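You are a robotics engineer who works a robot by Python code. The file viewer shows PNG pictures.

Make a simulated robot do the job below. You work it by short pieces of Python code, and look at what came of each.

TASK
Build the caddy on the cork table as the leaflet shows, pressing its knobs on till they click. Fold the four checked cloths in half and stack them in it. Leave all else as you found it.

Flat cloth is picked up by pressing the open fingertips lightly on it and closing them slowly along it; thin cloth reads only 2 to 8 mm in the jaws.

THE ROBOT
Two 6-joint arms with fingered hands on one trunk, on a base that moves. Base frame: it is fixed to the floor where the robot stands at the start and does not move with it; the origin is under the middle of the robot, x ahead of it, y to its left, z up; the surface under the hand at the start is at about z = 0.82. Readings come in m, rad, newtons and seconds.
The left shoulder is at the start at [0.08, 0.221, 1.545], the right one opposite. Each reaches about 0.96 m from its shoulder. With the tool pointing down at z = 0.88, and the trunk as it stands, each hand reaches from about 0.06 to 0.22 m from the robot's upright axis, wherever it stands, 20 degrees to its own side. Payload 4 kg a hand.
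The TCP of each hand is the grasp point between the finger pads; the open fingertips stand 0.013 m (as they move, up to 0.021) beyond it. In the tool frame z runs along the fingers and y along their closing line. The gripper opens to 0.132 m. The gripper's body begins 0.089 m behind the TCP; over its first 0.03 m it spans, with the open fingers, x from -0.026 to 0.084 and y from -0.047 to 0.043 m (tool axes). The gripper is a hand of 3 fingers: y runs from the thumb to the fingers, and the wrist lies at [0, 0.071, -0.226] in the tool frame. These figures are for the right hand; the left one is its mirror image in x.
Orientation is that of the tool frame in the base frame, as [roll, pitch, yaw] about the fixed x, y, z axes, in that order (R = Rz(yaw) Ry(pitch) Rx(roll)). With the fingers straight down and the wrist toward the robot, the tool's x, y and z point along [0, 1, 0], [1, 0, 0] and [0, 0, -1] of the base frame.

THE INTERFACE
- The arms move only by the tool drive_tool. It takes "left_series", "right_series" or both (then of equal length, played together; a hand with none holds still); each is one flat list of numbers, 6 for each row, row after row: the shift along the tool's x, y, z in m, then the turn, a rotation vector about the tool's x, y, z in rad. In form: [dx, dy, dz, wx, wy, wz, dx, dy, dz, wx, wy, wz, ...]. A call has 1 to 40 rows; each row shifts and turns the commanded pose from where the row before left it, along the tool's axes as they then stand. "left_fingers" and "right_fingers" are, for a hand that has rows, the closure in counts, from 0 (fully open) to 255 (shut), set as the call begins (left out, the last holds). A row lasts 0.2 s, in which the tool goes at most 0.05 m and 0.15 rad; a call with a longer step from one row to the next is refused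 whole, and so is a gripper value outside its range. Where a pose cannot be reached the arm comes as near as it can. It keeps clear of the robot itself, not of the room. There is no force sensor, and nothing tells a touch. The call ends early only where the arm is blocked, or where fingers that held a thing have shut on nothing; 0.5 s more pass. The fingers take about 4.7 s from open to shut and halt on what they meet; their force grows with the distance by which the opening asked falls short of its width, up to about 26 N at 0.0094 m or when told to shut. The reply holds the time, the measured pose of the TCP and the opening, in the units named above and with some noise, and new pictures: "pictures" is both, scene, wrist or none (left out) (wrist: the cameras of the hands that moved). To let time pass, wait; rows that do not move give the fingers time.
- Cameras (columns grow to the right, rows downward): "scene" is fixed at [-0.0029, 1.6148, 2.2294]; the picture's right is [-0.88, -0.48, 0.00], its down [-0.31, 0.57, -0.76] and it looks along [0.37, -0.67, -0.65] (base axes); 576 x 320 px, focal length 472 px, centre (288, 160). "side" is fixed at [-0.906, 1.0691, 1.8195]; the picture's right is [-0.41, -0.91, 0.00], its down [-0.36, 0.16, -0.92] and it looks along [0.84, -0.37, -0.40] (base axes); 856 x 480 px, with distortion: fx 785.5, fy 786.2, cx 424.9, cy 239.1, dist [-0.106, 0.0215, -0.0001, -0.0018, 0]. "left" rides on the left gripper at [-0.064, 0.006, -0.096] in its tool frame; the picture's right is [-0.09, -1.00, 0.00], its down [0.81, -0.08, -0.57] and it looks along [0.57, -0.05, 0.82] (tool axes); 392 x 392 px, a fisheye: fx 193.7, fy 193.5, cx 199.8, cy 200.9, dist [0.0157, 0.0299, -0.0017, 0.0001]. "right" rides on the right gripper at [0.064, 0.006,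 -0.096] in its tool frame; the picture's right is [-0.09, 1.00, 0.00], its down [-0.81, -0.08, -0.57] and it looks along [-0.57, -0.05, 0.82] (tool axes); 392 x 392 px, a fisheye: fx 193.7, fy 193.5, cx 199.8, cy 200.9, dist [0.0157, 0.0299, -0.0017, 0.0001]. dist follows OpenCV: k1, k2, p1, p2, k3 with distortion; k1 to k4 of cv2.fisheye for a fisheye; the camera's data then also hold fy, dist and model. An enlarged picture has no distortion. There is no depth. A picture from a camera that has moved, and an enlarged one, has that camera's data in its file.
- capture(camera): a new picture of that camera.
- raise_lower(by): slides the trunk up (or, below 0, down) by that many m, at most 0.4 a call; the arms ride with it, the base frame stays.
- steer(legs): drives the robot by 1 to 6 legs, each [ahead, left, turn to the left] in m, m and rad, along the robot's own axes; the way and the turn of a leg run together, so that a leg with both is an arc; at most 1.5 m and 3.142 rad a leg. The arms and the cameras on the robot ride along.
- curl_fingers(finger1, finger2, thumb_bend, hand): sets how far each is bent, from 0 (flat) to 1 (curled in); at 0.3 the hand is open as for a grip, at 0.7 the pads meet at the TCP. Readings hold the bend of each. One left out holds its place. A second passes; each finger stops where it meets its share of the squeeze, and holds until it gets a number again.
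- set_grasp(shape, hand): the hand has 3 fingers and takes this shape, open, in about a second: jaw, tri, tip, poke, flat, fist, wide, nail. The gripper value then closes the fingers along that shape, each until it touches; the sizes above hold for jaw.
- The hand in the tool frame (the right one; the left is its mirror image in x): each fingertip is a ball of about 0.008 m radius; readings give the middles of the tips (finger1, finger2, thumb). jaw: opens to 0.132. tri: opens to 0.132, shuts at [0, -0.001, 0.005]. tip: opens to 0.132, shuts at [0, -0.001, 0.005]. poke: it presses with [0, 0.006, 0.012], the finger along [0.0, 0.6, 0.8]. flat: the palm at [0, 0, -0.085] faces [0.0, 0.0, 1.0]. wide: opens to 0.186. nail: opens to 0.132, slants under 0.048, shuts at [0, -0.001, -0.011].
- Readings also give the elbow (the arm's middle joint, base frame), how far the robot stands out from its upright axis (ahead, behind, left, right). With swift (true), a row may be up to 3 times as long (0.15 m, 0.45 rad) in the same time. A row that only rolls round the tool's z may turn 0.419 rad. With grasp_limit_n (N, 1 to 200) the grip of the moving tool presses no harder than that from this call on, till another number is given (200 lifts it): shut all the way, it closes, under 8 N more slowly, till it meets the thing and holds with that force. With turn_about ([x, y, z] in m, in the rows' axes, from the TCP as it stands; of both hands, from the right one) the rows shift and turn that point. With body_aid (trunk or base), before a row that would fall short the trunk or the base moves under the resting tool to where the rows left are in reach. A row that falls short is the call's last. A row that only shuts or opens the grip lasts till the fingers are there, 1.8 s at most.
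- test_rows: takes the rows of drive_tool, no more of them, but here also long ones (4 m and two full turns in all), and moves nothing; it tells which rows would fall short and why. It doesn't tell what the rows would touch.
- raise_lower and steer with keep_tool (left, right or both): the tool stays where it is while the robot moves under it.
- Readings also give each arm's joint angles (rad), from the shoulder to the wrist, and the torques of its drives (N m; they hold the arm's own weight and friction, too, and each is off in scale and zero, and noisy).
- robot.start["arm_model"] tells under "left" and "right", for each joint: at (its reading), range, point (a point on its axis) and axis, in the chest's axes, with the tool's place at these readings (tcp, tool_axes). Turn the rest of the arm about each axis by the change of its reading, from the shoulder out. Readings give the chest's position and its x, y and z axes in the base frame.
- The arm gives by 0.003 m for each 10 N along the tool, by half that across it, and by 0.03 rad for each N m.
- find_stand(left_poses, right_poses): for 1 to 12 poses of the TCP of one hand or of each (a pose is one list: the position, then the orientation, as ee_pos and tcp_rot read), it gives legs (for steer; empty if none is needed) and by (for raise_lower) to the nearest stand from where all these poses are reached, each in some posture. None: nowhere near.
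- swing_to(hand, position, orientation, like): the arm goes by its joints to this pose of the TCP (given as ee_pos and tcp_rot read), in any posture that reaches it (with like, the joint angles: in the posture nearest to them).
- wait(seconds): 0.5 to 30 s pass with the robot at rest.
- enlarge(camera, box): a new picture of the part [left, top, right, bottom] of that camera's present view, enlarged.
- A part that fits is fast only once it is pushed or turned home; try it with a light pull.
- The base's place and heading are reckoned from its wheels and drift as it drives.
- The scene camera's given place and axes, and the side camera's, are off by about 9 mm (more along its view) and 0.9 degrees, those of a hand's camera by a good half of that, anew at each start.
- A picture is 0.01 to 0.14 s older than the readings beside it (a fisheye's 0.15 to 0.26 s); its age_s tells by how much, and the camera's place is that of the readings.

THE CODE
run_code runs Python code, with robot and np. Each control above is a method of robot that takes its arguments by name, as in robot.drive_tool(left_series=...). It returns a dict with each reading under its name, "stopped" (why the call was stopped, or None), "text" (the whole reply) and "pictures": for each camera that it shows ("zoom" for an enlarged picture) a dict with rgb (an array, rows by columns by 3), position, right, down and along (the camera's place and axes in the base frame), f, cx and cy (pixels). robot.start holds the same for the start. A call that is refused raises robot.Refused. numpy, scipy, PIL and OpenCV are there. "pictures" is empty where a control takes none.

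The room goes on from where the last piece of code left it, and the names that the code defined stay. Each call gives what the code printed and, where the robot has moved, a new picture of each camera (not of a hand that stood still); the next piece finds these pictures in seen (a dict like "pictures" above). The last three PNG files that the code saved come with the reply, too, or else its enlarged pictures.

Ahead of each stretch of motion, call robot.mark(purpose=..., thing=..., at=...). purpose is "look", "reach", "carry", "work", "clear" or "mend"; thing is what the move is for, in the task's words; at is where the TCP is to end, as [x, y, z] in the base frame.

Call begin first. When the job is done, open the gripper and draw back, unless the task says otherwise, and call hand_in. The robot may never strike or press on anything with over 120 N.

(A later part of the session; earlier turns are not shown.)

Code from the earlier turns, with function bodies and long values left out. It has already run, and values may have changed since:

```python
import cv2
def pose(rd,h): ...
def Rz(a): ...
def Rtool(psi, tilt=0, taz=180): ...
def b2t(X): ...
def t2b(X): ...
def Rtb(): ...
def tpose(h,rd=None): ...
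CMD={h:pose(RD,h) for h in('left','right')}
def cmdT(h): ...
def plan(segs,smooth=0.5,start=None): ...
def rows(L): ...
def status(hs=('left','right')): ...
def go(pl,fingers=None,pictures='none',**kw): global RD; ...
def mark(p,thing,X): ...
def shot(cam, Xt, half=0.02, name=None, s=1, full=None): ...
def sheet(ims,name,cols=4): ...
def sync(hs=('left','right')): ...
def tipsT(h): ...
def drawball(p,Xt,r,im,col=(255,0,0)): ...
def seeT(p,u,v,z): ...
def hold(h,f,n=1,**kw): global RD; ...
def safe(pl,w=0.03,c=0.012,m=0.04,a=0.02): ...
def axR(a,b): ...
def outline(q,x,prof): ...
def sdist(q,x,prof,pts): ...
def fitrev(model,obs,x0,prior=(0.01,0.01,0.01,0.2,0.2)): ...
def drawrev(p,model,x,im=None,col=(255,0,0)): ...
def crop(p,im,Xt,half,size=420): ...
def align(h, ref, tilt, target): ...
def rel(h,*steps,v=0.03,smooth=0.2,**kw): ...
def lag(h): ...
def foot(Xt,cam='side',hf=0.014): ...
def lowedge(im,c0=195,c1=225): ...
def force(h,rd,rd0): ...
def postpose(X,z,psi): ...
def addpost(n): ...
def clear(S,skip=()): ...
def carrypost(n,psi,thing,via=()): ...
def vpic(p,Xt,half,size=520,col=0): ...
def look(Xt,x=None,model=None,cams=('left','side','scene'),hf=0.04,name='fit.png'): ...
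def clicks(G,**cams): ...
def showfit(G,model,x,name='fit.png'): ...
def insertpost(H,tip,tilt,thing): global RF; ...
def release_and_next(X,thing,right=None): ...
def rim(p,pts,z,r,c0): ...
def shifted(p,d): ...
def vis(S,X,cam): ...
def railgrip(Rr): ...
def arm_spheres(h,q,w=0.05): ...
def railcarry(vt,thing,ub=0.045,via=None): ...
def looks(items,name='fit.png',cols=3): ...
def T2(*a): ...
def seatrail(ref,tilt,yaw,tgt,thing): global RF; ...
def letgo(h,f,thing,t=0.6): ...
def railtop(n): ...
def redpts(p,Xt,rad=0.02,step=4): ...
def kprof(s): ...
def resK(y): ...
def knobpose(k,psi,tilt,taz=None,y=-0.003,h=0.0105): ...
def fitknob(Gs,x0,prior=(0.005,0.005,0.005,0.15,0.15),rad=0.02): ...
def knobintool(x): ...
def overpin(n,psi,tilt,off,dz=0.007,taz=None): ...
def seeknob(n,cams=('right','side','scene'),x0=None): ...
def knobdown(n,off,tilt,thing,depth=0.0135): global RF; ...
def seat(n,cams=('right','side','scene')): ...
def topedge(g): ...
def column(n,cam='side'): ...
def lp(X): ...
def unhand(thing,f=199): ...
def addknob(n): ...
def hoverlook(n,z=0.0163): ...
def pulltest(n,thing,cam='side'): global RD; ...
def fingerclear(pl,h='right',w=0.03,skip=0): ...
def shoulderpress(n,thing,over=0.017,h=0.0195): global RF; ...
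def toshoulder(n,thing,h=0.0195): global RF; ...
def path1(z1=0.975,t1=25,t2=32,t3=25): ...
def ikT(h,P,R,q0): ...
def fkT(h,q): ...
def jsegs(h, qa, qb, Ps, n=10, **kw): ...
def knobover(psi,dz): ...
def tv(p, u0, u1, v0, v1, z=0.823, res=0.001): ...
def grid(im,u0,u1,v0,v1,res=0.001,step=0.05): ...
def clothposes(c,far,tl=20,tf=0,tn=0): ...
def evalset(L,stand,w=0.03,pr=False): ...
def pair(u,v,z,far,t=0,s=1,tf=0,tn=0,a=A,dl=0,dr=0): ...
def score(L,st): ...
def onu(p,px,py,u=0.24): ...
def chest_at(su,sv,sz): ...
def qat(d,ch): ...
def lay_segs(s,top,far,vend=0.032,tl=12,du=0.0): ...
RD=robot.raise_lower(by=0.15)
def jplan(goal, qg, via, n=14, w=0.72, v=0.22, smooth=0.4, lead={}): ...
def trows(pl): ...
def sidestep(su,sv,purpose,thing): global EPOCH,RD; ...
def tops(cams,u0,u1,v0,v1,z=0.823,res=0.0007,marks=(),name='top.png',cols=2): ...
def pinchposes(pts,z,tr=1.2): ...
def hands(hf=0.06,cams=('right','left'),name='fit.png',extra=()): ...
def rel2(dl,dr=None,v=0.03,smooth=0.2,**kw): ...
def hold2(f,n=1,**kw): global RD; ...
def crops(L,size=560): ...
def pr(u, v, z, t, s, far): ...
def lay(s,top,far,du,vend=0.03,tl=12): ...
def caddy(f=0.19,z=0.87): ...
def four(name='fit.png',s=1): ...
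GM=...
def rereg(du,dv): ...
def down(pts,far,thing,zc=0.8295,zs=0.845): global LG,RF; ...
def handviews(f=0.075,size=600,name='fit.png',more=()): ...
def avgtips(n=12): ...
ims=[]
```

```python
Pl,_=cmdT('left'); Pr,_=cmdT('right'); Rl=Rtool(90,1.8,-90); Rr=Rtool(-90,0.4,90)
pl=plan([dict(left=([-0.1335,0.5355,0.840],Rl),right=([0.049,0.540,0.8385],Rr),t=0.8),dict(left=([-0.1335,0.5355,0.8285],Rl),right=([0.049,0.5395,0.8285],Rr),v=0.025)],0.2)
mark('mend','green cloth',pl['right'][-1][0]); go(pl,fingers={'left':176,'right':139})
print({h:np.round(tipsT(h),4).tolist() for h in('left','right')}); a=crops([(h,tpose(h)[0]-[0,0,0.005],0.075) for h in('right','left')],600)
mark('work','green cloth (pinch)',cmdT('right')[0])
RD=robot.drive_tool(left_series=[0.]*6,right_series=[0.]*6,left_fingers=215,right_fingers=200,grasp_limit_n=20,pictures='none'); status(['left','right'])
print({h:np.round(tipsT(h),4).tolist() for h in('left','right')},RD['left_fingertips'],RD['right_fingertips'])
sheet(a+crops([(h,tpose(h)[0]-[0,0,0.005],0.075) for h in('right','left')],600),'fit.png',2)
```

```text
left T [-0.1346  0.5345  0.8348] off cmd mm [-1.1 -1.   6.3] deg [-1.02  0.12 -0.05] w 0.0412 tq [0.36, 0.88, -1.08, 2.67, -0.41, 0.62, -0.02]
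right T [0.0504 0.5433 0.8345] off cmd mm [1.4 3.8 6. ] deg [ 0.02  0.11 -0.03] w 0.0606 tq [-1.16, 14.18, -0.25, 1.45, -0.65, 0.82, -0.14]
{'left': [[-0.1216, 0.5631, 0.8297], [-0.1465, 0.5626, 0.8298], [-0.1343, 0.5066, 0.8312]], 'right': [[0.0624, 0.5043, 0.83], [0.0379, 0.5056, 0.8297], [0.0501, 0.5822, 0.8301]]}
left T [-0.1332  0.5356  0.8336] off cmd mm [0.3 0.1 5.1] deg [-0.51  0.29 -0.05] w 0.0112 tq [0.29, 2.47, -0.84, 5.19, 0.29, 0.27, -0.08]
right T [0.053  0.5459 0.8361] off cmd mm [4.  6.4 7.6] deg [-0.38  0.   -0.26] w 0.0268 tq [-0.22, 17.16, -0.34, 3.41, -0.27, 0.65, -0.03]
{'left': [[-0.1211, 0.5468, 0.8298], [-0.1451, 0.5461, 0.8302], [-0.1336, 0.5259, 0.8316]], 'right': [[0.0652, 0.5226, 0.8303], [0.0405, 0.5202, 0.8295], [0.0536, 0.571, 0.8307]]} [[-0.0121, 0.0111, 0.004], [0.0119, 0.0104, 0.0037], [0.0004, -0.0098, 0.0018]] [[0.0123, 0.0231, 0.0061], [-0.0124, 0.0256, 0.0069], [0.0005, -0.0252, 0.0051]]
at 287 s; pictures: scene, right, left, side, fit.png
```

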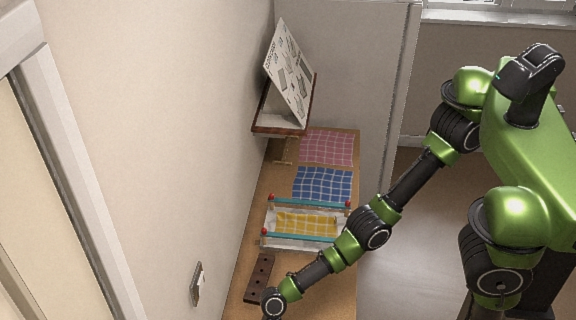

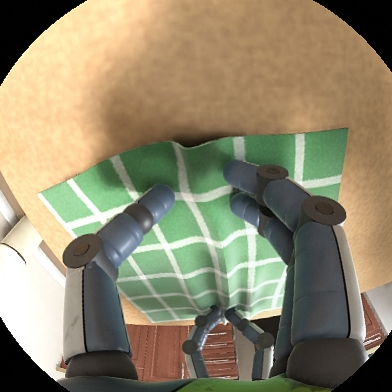

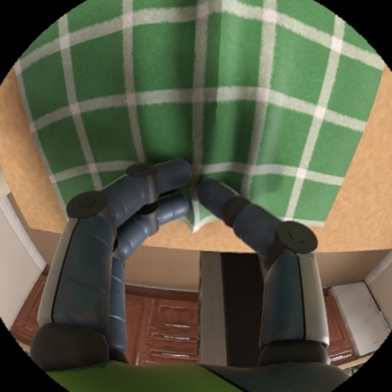

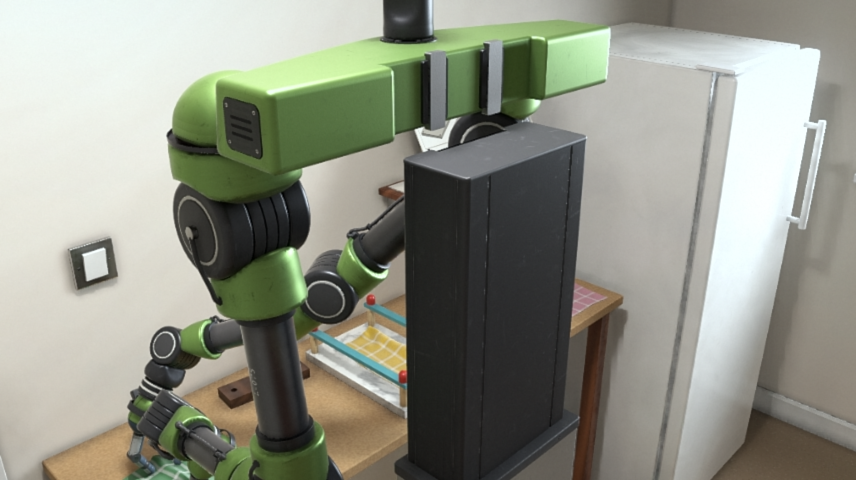

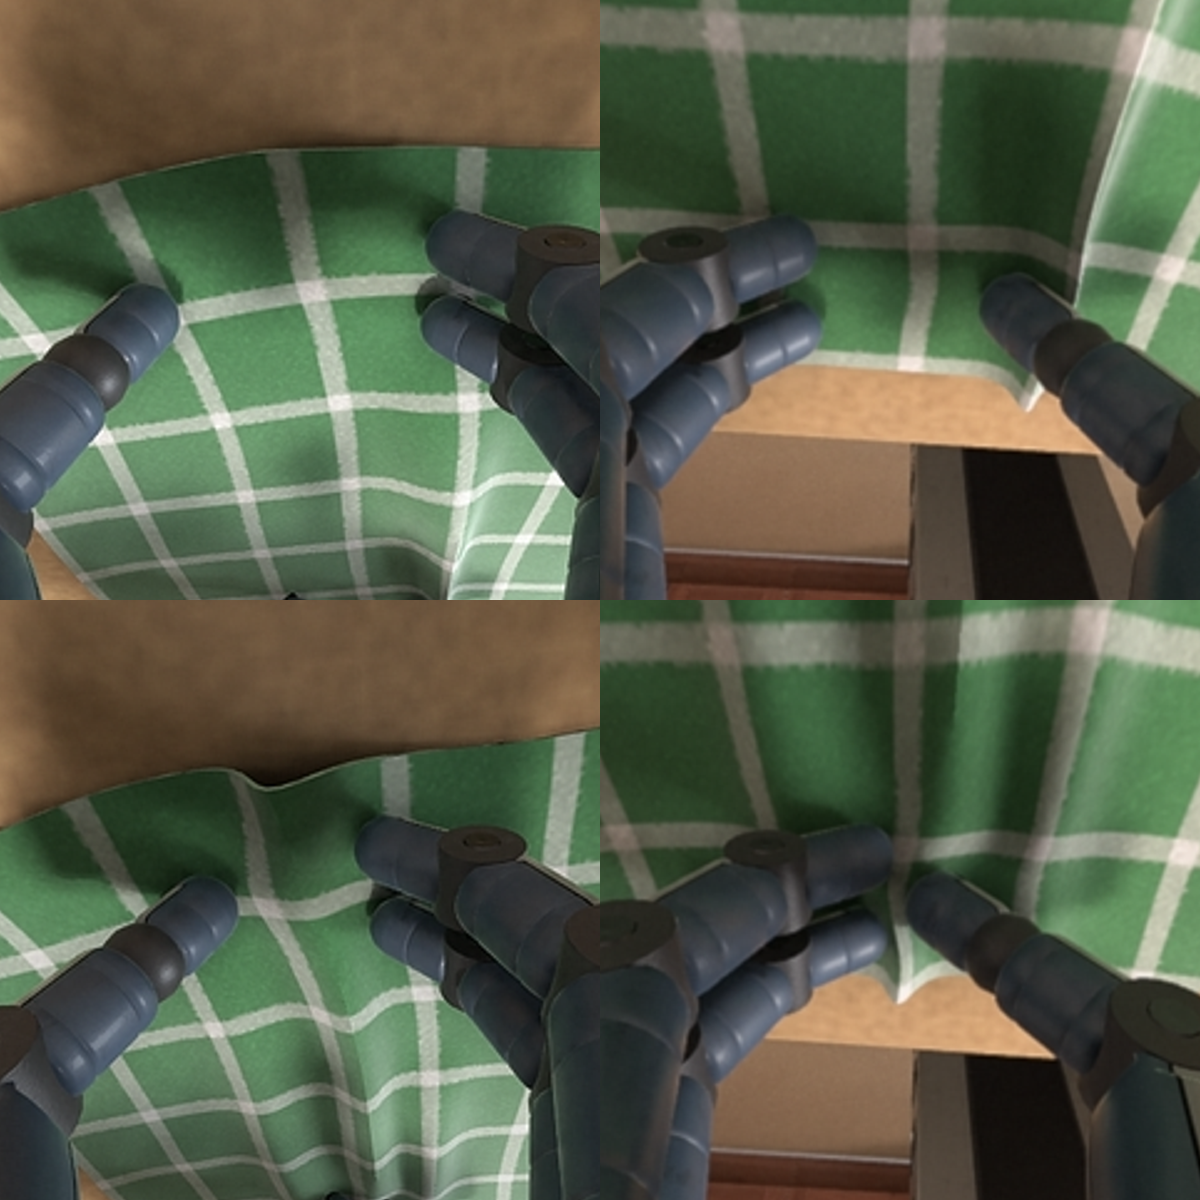

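```python
hold2(255,grasp_limit_n=15); print({h:np.round(tipsT(h),4).tolist() for h in('left','right')})
handviews(f=0.055,more=[('right',[-0.13,0.535,0.835],0.05),('side',[0.05,0.54,0.835],0.06)])
```

```text
left T [-0.1327  0.5352  0.8335] off cmd mm [ 0.8 -0.3  5. ] deg [-0.39  0.29 -0.05] w 0.0064 tq [-0.42, 1.37, -0.9, 4.64, 0.56, -0.18, 0.25]
right T [0.0526 0.5442 0.8336] off cmd mm [3.6 4.7 5.1] deg [-0.38  0.12 -0.15] w 0.0068 tq [-1.15, 20.53, -0.27, 4.14, 0.12, 0.48, 0.11]
[[-0.0124, 0.0071, 0.0025], [0.012, 0.0081, 0.0038], [-0.0001, -0.0056, 0.0006]] [[0.0123, 0.0051, 0.0005], [-0.0115, 0.0014, 0.0046], [0.0001, -0.011, 0.0023]] 289.0
{'left': [[-0.1203, 0.5424, 0.8311], [-0.1447, 0.5434, 0.83], [-0.1326, 0.5296, 0.8328]], 'right': [[0.0649, 0.5391, 0.8331], [0.0411, 0.5428, 0.829], [0.0527, 0.5552, 0.8312]]}
at 289 s; pictures: scene, right, left, side, fit.png
```

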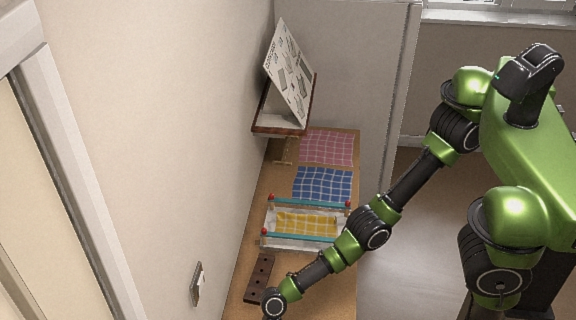

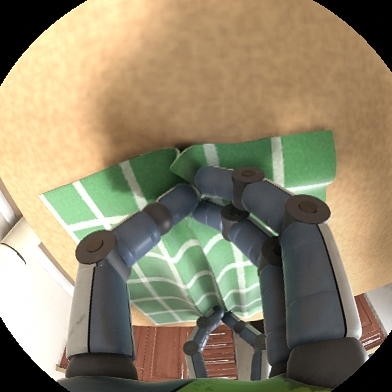

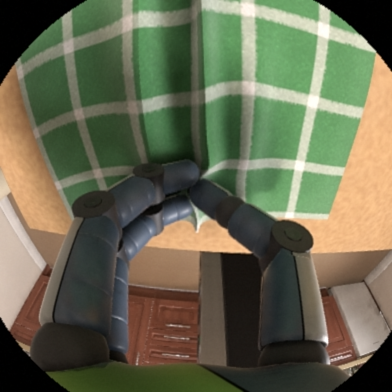

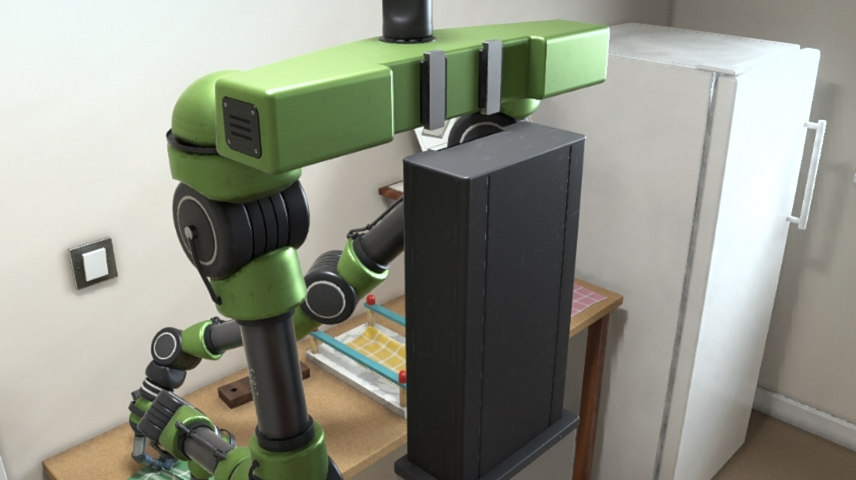

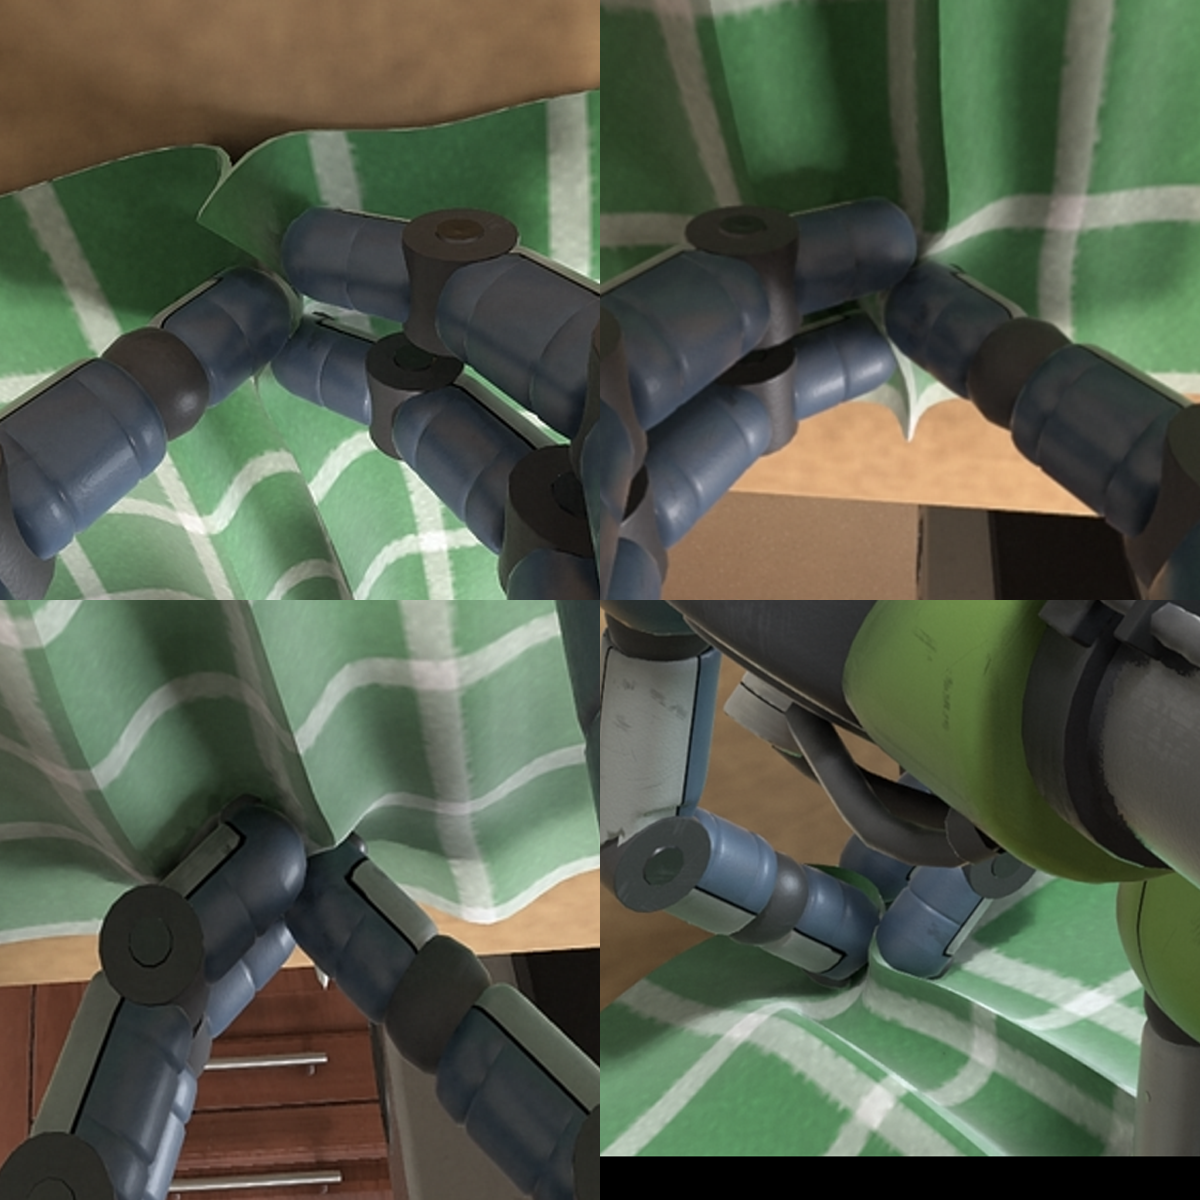

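```python
mark('work','green cloth (fold)',cmdT('right')[0]+[0,0,0.038])
rel2([0,0,0.038],v=0.04,smooth=0.3); print(RD['left_fingertips'],RD['right_fingertips'])
handviews(f=0.075,more=[('right',[-0.13,0.535,0.86],0.08),('side',[0.03,0.54,0.845],0.08)])
tops(('right','left'),-0.22,0.13,0.36,0.73,marks=GM,cols=2)
```

```text
left T [-0.1325  0.5354  0.8699] off cmd mm [ 1.  -0.1  3.4] deg [-0.51  0.29 -0.05] w 0.0036 tq [-0.01, 3.18, -0.94, 6.17, 0.62, -0.28, 0.23]
right T [0.0524 0.5447 0.8712] off cmd mm [3.4 5.2 4.7] deg [-0.49  0.12 -0.15] w 0.0056 tq [-0.6, 21.04, -0.32, 6.09, 0.08, 0.69, 0.03]
[[-0.0122, 0.0053, 0.0037], [0.0116, 0.0072, 0.0036], [-0.0001, -0.0056, 0.0006]] [[0.0124, 0.0055, 0.0023], [-0.0128, 0.0014, 0.0052], [-0.0002, -0.0085, 0.0018]]
at 291 s; pictures: scene, right, left, side, fit.png, top.png
```

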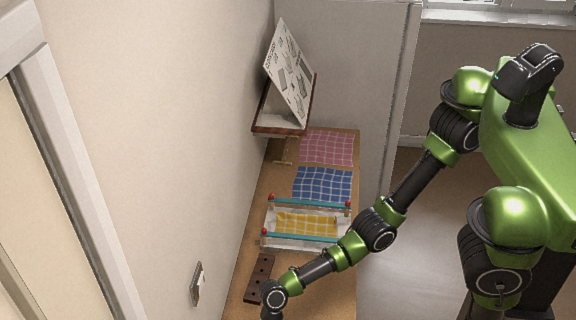

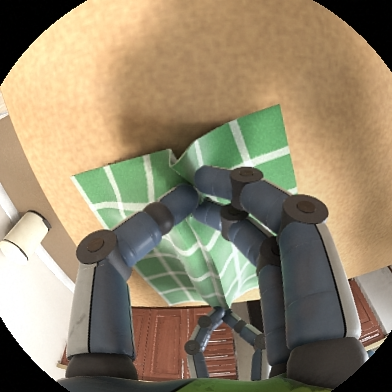

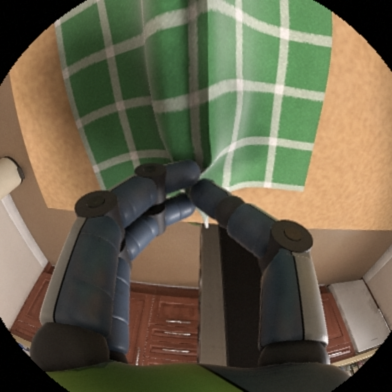

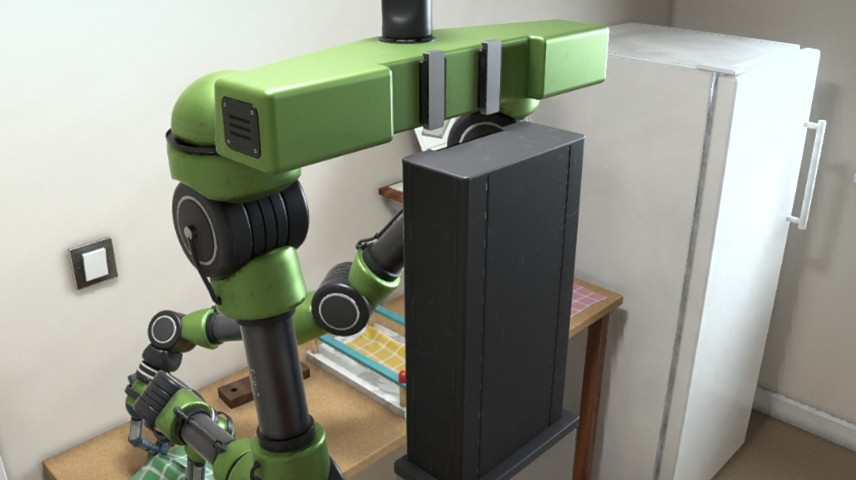

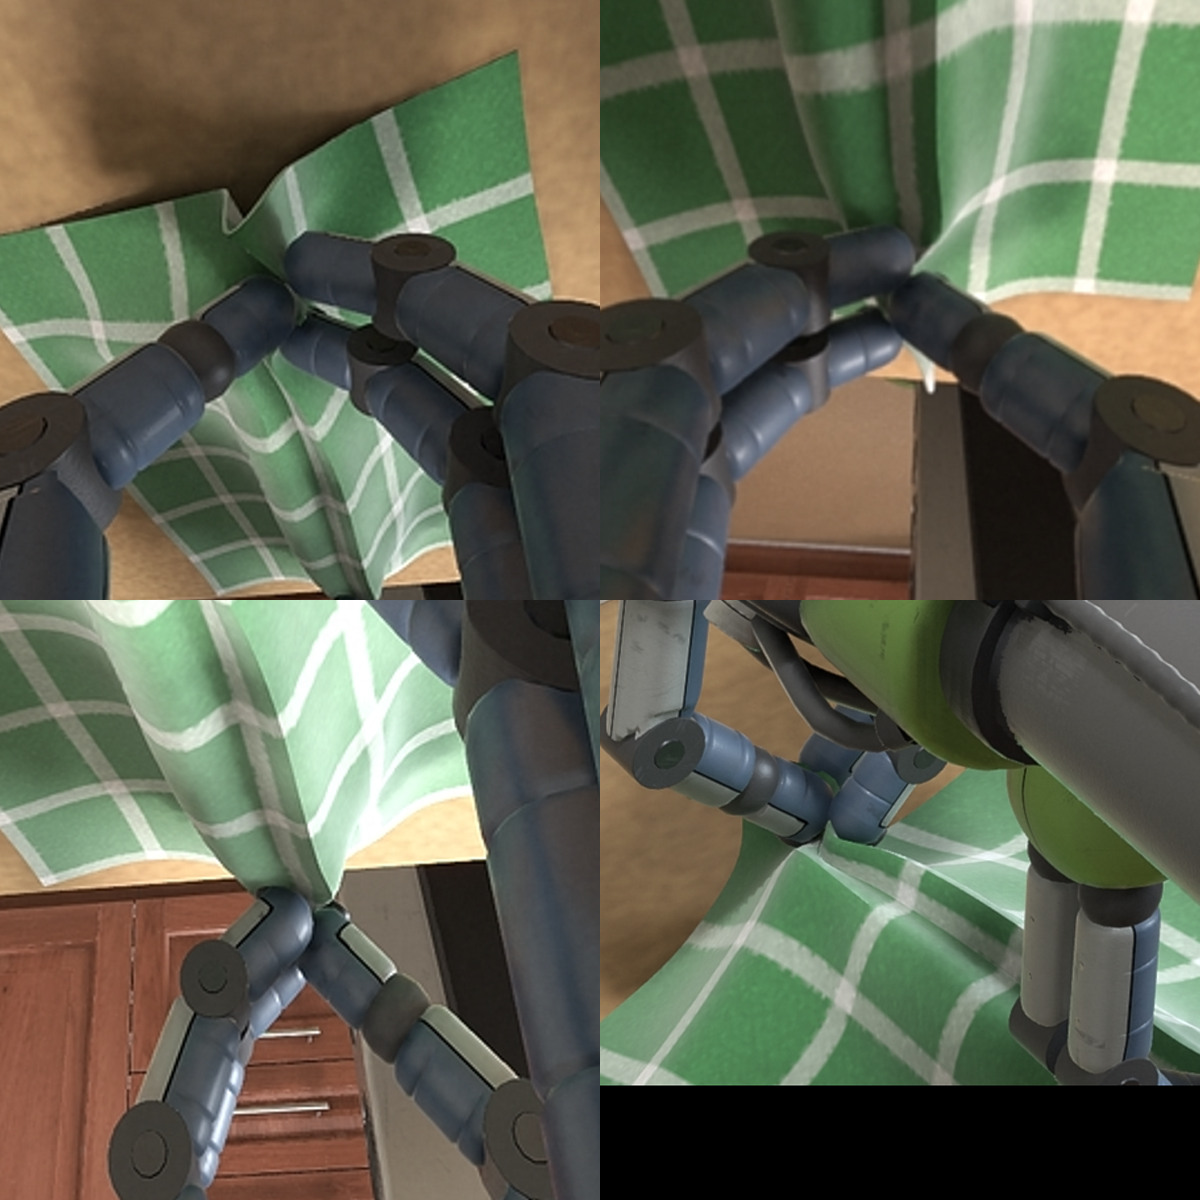

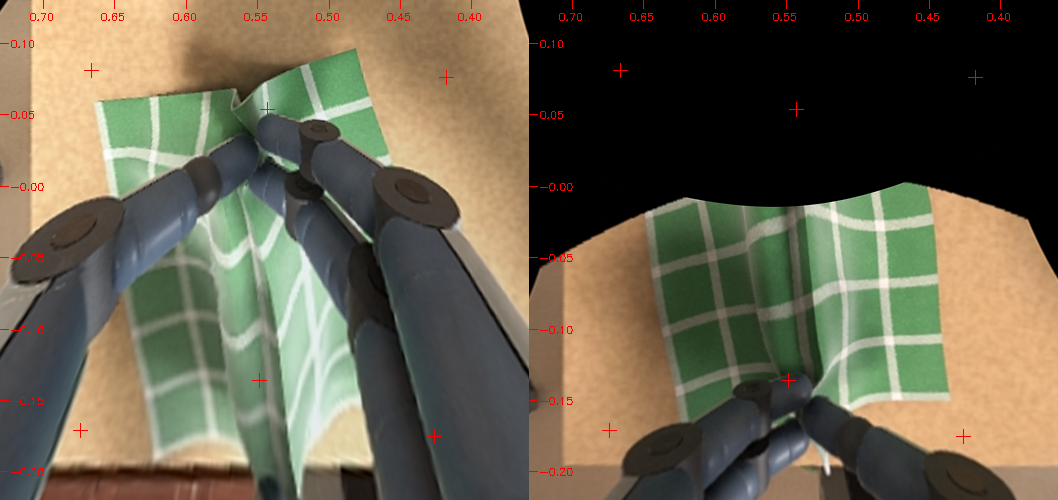

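```python
mark('mend','green cloth',cmdT('right')[0]+[0,0,-0.014])
rel2([0,0,-0.018],v=0.04); hold2(150,grasp_limit_n=200)
handviews(f=0.085,more=[('right',[-0.11,0.535,0.84],0.08),('side',[0.03,0.54,0.84],0.08)])
tops(('right','left'),-0.22,0.13,0.36,0.73,marks=GM,cols=2)
```

```text
left T [-0.1327  0.5351  0.8523] off cmd mm [ 0.8 -0.4  3.8] deg [-0.51  0.29 -0.05] w 0.0036 tq [-0.63, 2.39, -0.68, 5.77, 0.55, -0.23, 0.15]
right T [0.0523 0.5443 0.8531] off cmd mm [3.3 4.8 4.6] deg [-0.49  0.12 -0.15] w 0.0056 tq [-0.82, 21.95, -0.2, 5.59, 0.25, 0.82, -0.04]
left T [-0.1334  0.535   0.8522] off cmd mm [ 0.1 -0.5  3.7] deg [-0.51  0.29 -0.05] w 0.054 tq [0.41, 4.12, -0.19, 6.09, 0.5, -0.09, 0.06]
right T [0.0525 0.5445 0.8532] off cmd mm [3.5 5.  4.7] deg [-0.49  0.   -0.26] w 0.0538 tq [-1.26, 20.17, -0.39, 5.25, 0.27, 0.41, 0.1]
[[-0.0121, 0.0348, 0.0049], [0.012, 0.035, 0.0045], [-0.0002, -0.0358, 0.0037]] [[0.012, 0.0348, 0.0051], [-0.0128, 0.0349, 0.0047], [-0.0005, -0.0356, 0.004]] 293.3
at 293 s; pictures: scene, right, left, side, fit.png, top.png
```

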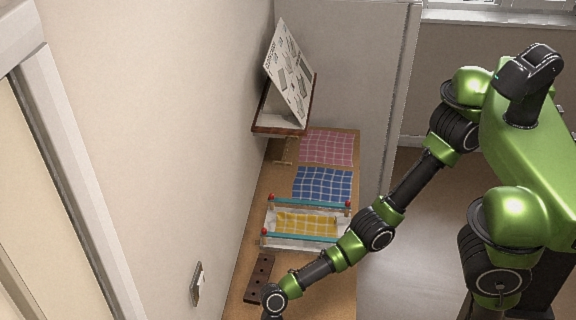

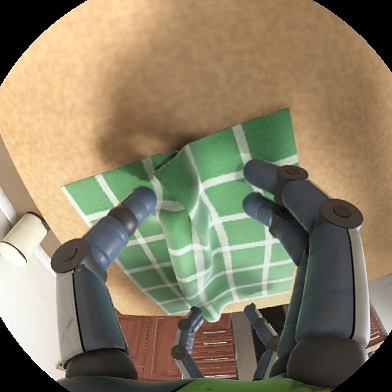

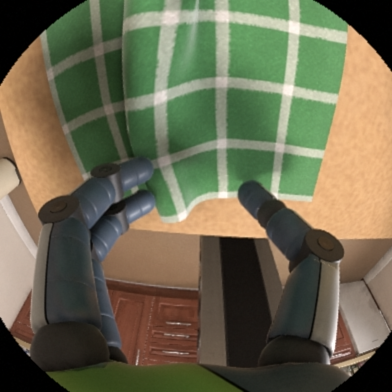

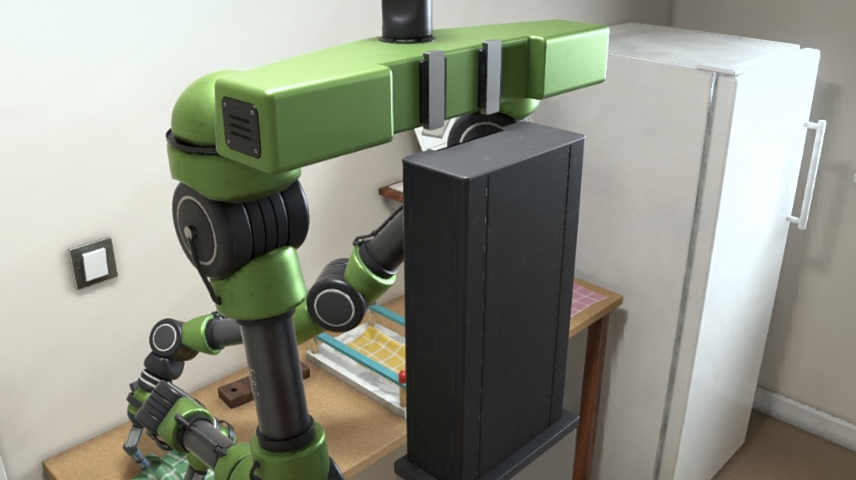

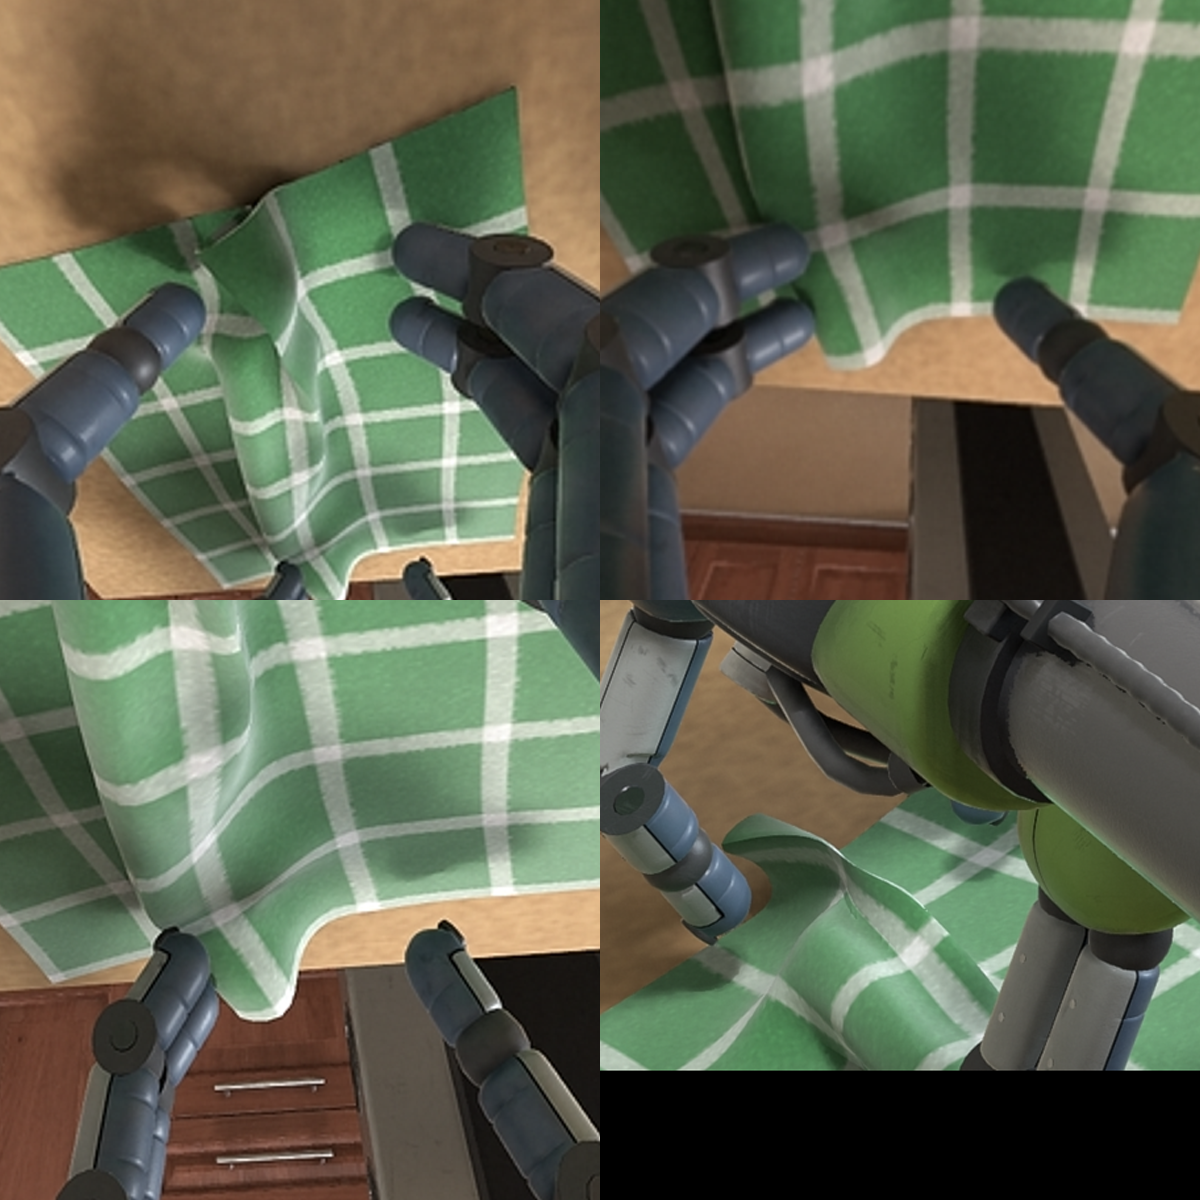

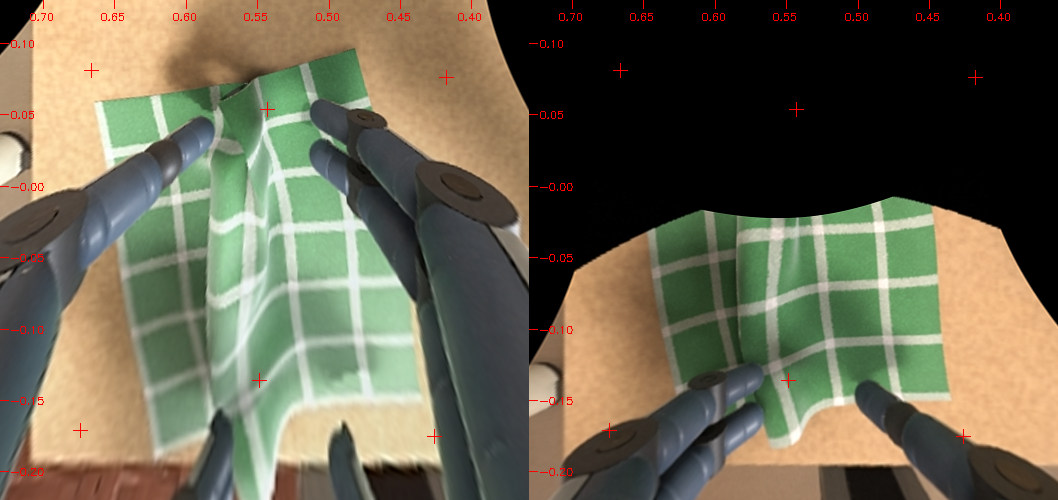

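```python
sync()
AG=9.7; RG={'left':Rz(AG)@Rtool(90,1.2,-90),'right':Rz(AG)@Rtool(-90,0.3,90)}
CP={'left':np.array([-0.1365,0.5357]),'right':np.array([0.0445,0.5668-0.002])}
def at(z,CP=None,RG=None): 
    CP=CP or globals()['CP']; RG=RG or globals()['RG']; return {h:(np.r_[CP[h],z],RG[h]) for h in CP}
pl=plan([dict(at(0.858),t=0.9),dict(at(0.845),v=0.04),dict(at(0.8305),v=0.025)],0.3)
if safe(pl,0.078):
    mark('mend','green cloth',at(0.8305)['right'][0]); go(pl,fingers={'left':102,'right':124})
    print({h:np.round(tipsT(h),4).tolist() for h in('left','right')})
    handviews(f=0.1); tops(('right','left'),-0.22,0.13,0.36,0.73,marks=list(tipsT('left'))+list(tipsT('right')),cols=2)
```

```text
left rows 11 margin (0.42, 'j', 6, 0) clear (0.086, 'table', 18, 11) err 0 dq 0.03 end [ 0.02 -0.29  1.79  0.68 -1.42  1.64]
right rows 11 margin (0.06, 'j', 4, 9) clear (0.09, 'table', 18, 11) err 0.0196 dq 0.19 end [-0.63  0.8   0.27  0.8  -0.9   1.57]
between arms (0.043, 22, 21, 11)
NOT RUN
at 293 s; pictures: none, as the robot has not moved
```

```python
RG['right']=Rz(2)@Rtool(-90,0.3,90); CP['right']=np.array([0.043,0.5645])
pl=plan([dict(at(0.858),t=0.9),dict(at(0.845),v=0.04),dict(at(0.8305),v=0.025)],0.3); trows(pl)
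if safe(pl,0.078):
    mark('mend','green cloth',at(0.8305)['right'][0]); go(pl,fingers={'left':102,'right':124})
    print({h:np.round(tipsT(h),4).tolist() for h in('left','right')})
    handviews(f=0.1); tops(('right','left'),-0.22,0.13,0.36,0.73,marks=list(tipsT('left'))+list(tipsT('right')),cols=2)
```

```text
every row is in reach
left fingertips at the last pose, as now bent (base frame): [[0.208, 1.001, 0.826], [0.187, 0.988, 0.826], [0.235, 0.934, 0.825]]
right fingertips at the last pose, as now bent (base frame): [[0.396, 1.031, 0.826], [0.374, 1.021, 0.826], [0.356, 1.091, 0.826]]
left rows 11 margin (0.42, 'j', 6, 0) clear (0.086, 'table', 18, 11) err 0 dq 0.03 end [ 0.02 -0.29  1.79  0.68 -1.42  1.64]
right rows 11 margin (0.25, 'j', 4, 11) clear (0.086, 'table', 18, 11) err 0 dq 0.09 end [-0.64  0.79  0.28  0.81 -0.82  1.68]
between arms (0.044, 22, 21, 5)
left T [-0.1355  0.5356  0.8342] off cmd mm [ 1.  -0.1  3.7] deg [-0.37 -0.35  0.04] w 0.078 tq [-0.49, 0.06, -0.5, 2.94, 0.02, 0.11, 0.08]
right T [0.0431 0.5649 0.8343] off cmd mm [0.1 0.4 3.8] deg [-0.31  0.22 -0.26] w 0.0676 tq [-0.4, 18.97, -0.22, 2.88, -0.32, 0.99, -0.23]
{'left': [[-0.1311, 0.5855, 0.8296], [-0.1552, 0.5809, 0.8301], [-0.1267, 0.4883, 0.8293]], 'right': [[0.0565, 0.5233, 0.8301], [0.0327, 0.5223, 0.8303], [0.0421, 0.6068, 0.8297]]}
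at 296 s; pictures: scene, right, left, side, fit.png, top.png
```

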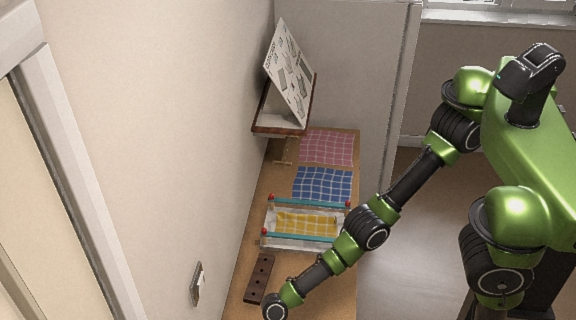

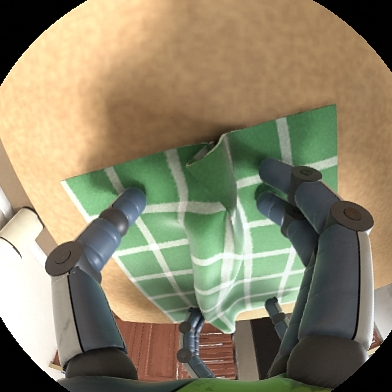

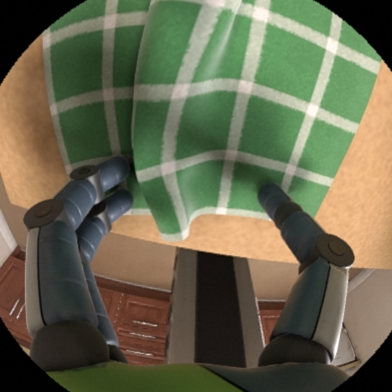

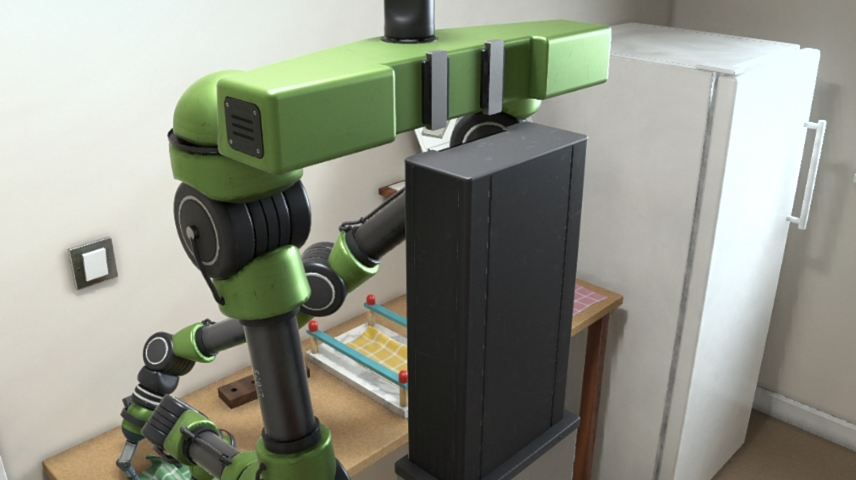

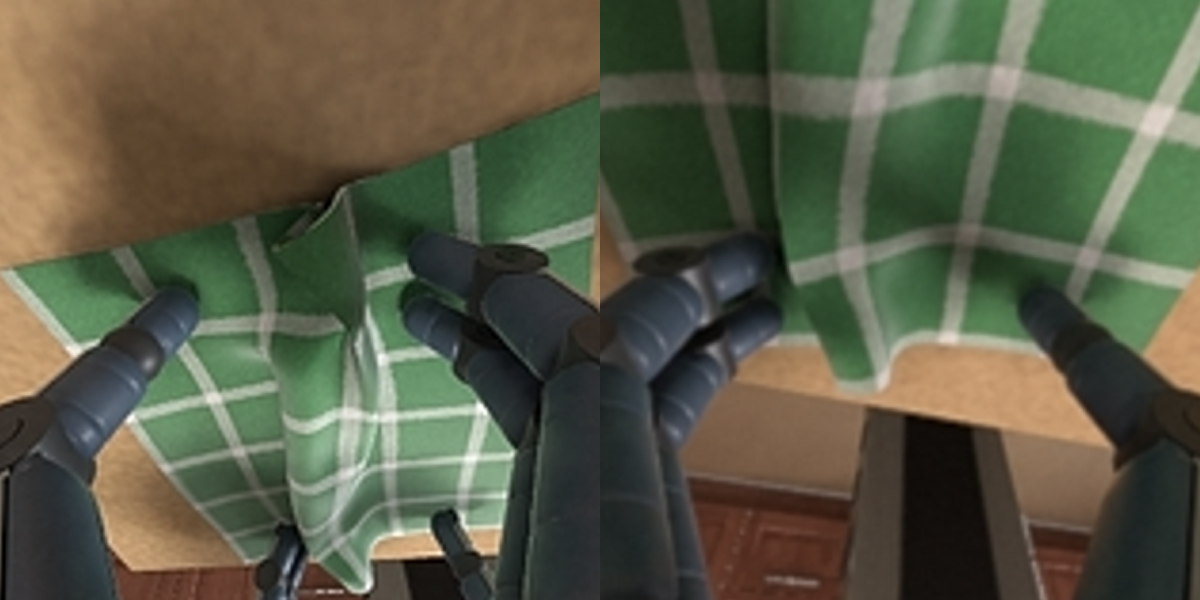

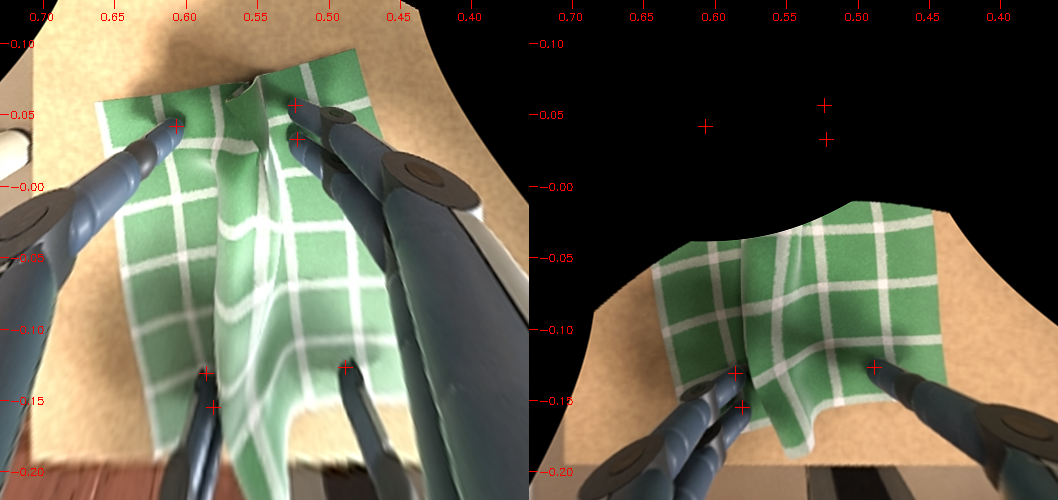

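```python
RD=robot.drive_tool(left_series=[0.]*6,right_series=[0.]*6,left_fingers=19,right_fingers=27,pictures='none'); print(RD['stopped']); status(['left','right'])
print({h:np.round(tipsT(h),4).tolist() for h in('left','right')})
handviews(f=0.1); tops(('right','left'),-0.22,0.13,0.36,0.73,marks=list(tipsT('left'))+list(tipsT('right')),cols=2)
```

```text
None
left T [-0.135   0.5346  0.8347] off cmd mm [ 1.5 -1.1  4.2] deg [-0.4  -0.48 -0.07] w 0.1208 tq [0.47, 0.09, -0.69, 1.85, -0.75, -0.22, 0.15]
right T [0.0449 0.5656 0.8355] off cmd mm [1.9 1.1 5. ] deg [ 0.21 -0.11 -0.14] w 0.1168 tq [-0.58, 15.17, -0.35, 1.01, -0.51, 0.15, 0.13]
{'left': [[-0.1332, 0.598, 0.8293], [-0.1579, 0.5971, 0.8284], [-0.1232, 0.4692, 0.8291]], 'right': [[0.0588, 0.5049, 0.8284], [0.0352, 0.5038, 0.8287], [0.0431, 0.6258, 0.828]]}
at 298 s; pictures: scene, right, left, side, fit.png, top.png
```

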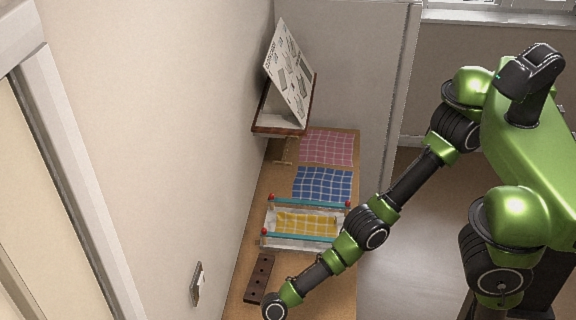

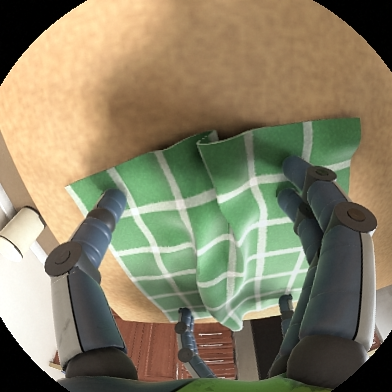

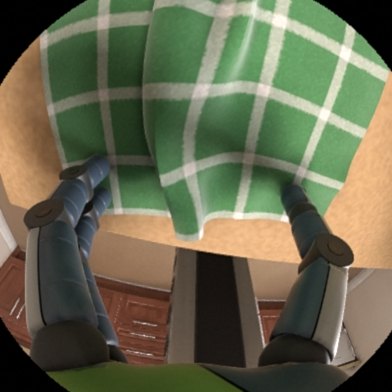

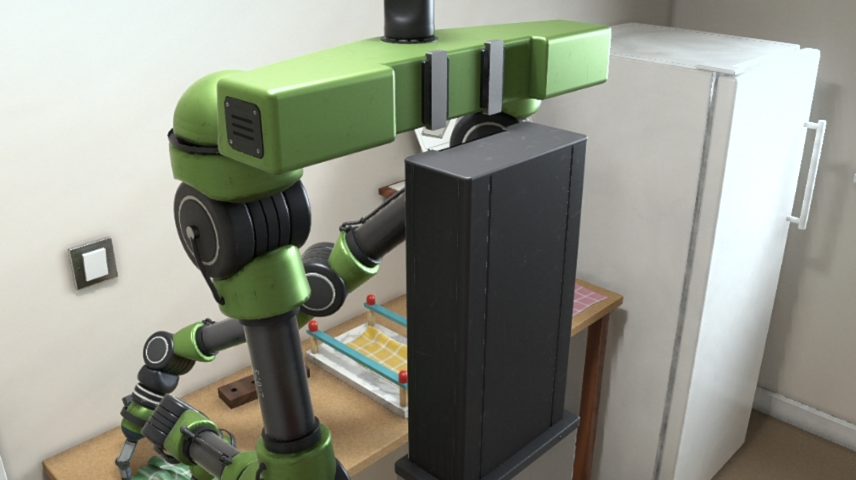

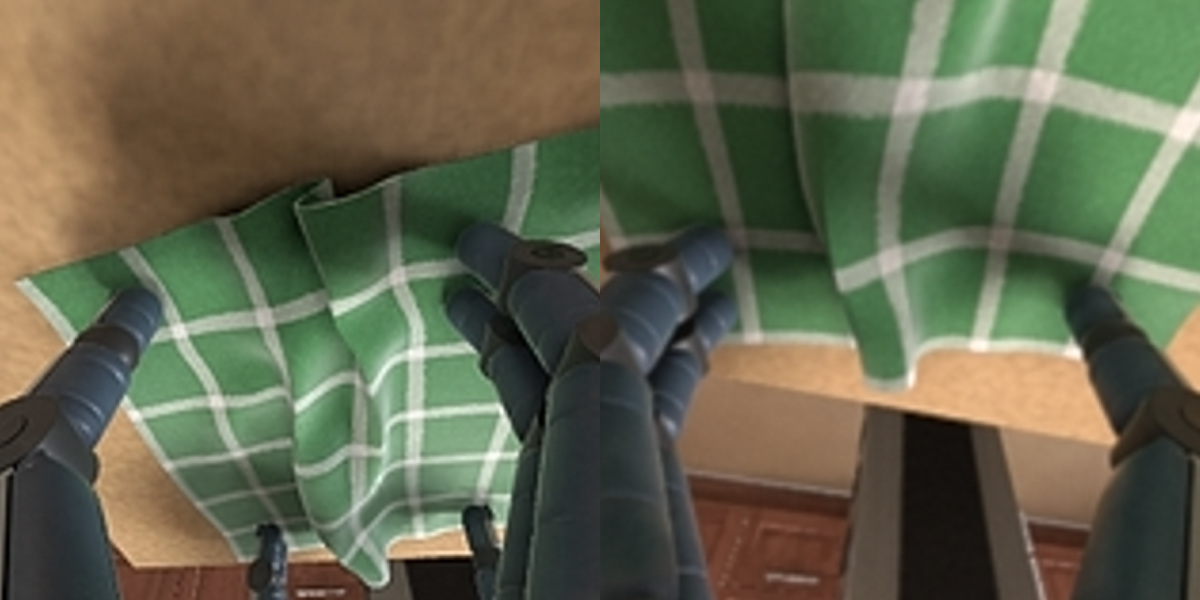

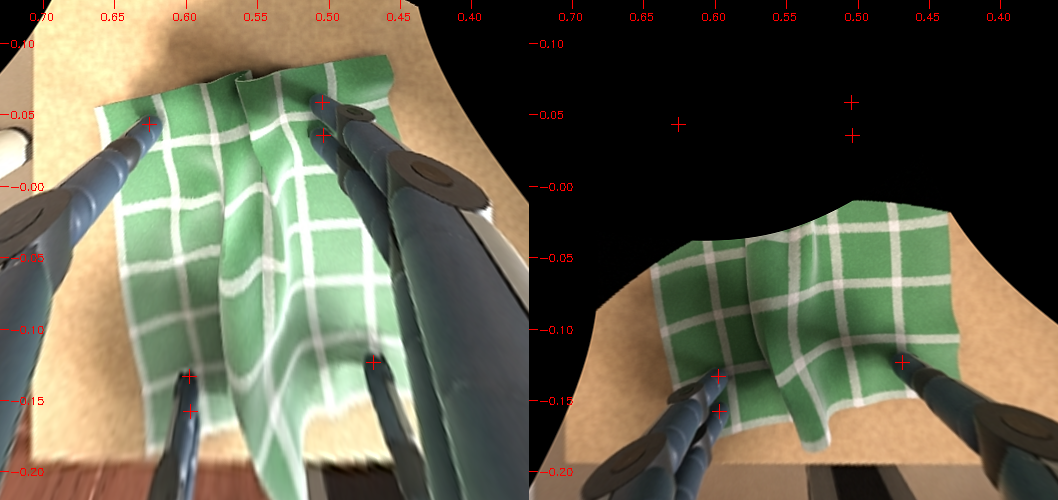

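```python
mark('mend','green cloth',np.array([0.03,0.555,0.86]))
go(plan([dict(left=([-0.1365,0.5335,0.8385],RG['left']),right=([0.043,0.5645,0.842],RG['right']),v=0.03)],0.2))
RD=robot.drive_tool(left_series=[0.]*12,right_series=rows(plan([dict(right=([0.035,0.558,0.862],RG['right']),t=0.4)],0.0)['right']),left_fingers=185,right_fingers=130,pictures='none'); CMD['right']=(t2b(np.array([0.035,0.558,0.862])),Rtb()@RG['right'])
print(RD['stopped']); status(['left','right'])
RD=robot.drive_tool(left_series=[0.]*6,left_fingers=186,pictures='none') if RD['left_width']>0.045 else RD
print({h:np.round(tipsT(h),4).tolist() for h in('left','right')},RD['left_width'],RD['right_width'])
handviews(f=0.085,more=[('right',[-0.11,0.535,0.84],0.08),('side',[0.03,0.54,0.84],0.08)]); tops(('right','left'),-0.22,0.13,0.36,0.73,marks=list(tipsT('left'))+list(tipsT('right')),cols=2)
```

```text
left T [-0.1361  0.534   0.8382] off cmd mm [ 0.4  0.5 -0.3] deg [ 0.02 -0.23 -0.07] w 0.1222 tq [-0.71, 3.68, -0.95, 5.7, 0.57, 0.04, 0.18]
right T [0.043  0.5644 0.8419] off cmd mm [-0.  -0.1 -0.1] deg [-0.08  0.17 -0.14] w 0.1196 tq [-1.04, 21.84, -0.41, 4.72, 0.23, 0.34, 0.08]
None
left T [-0.136   0.5339  0.8381] off cmd mm [ 0.5  0.4 -0.4] deg [ 0.02 -0.23 -0.07] w 0.074 tq [0.1, 3.62, -0.66, 5.81, 0.57, 0.06, 0.12]
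right T [0.0354 0.5575 0.8625] off cmd mm [ 0.4 -0.5  0.5] deg [-0.08  0.17 -0.14] w 0.0728 tq [-0.97, 20.73, -0.27, 5.26, 0.25, 0.35, 0.15]
{'left': [[-0.1274, 0.5565, 0.8349], [-0.1519, 0.5543, 0.8346], [-0.1329, 0.5141, 0.8352]], 'right': [[0.0485, 0.5174, 0.8582], [0.0248, 0.517, 0.8575], [0.0339, 0.5991, 0.8578]]} 0.0318 0.0646
at 301 s; pictures: scene, right, left, side, fit.png, top.png
```

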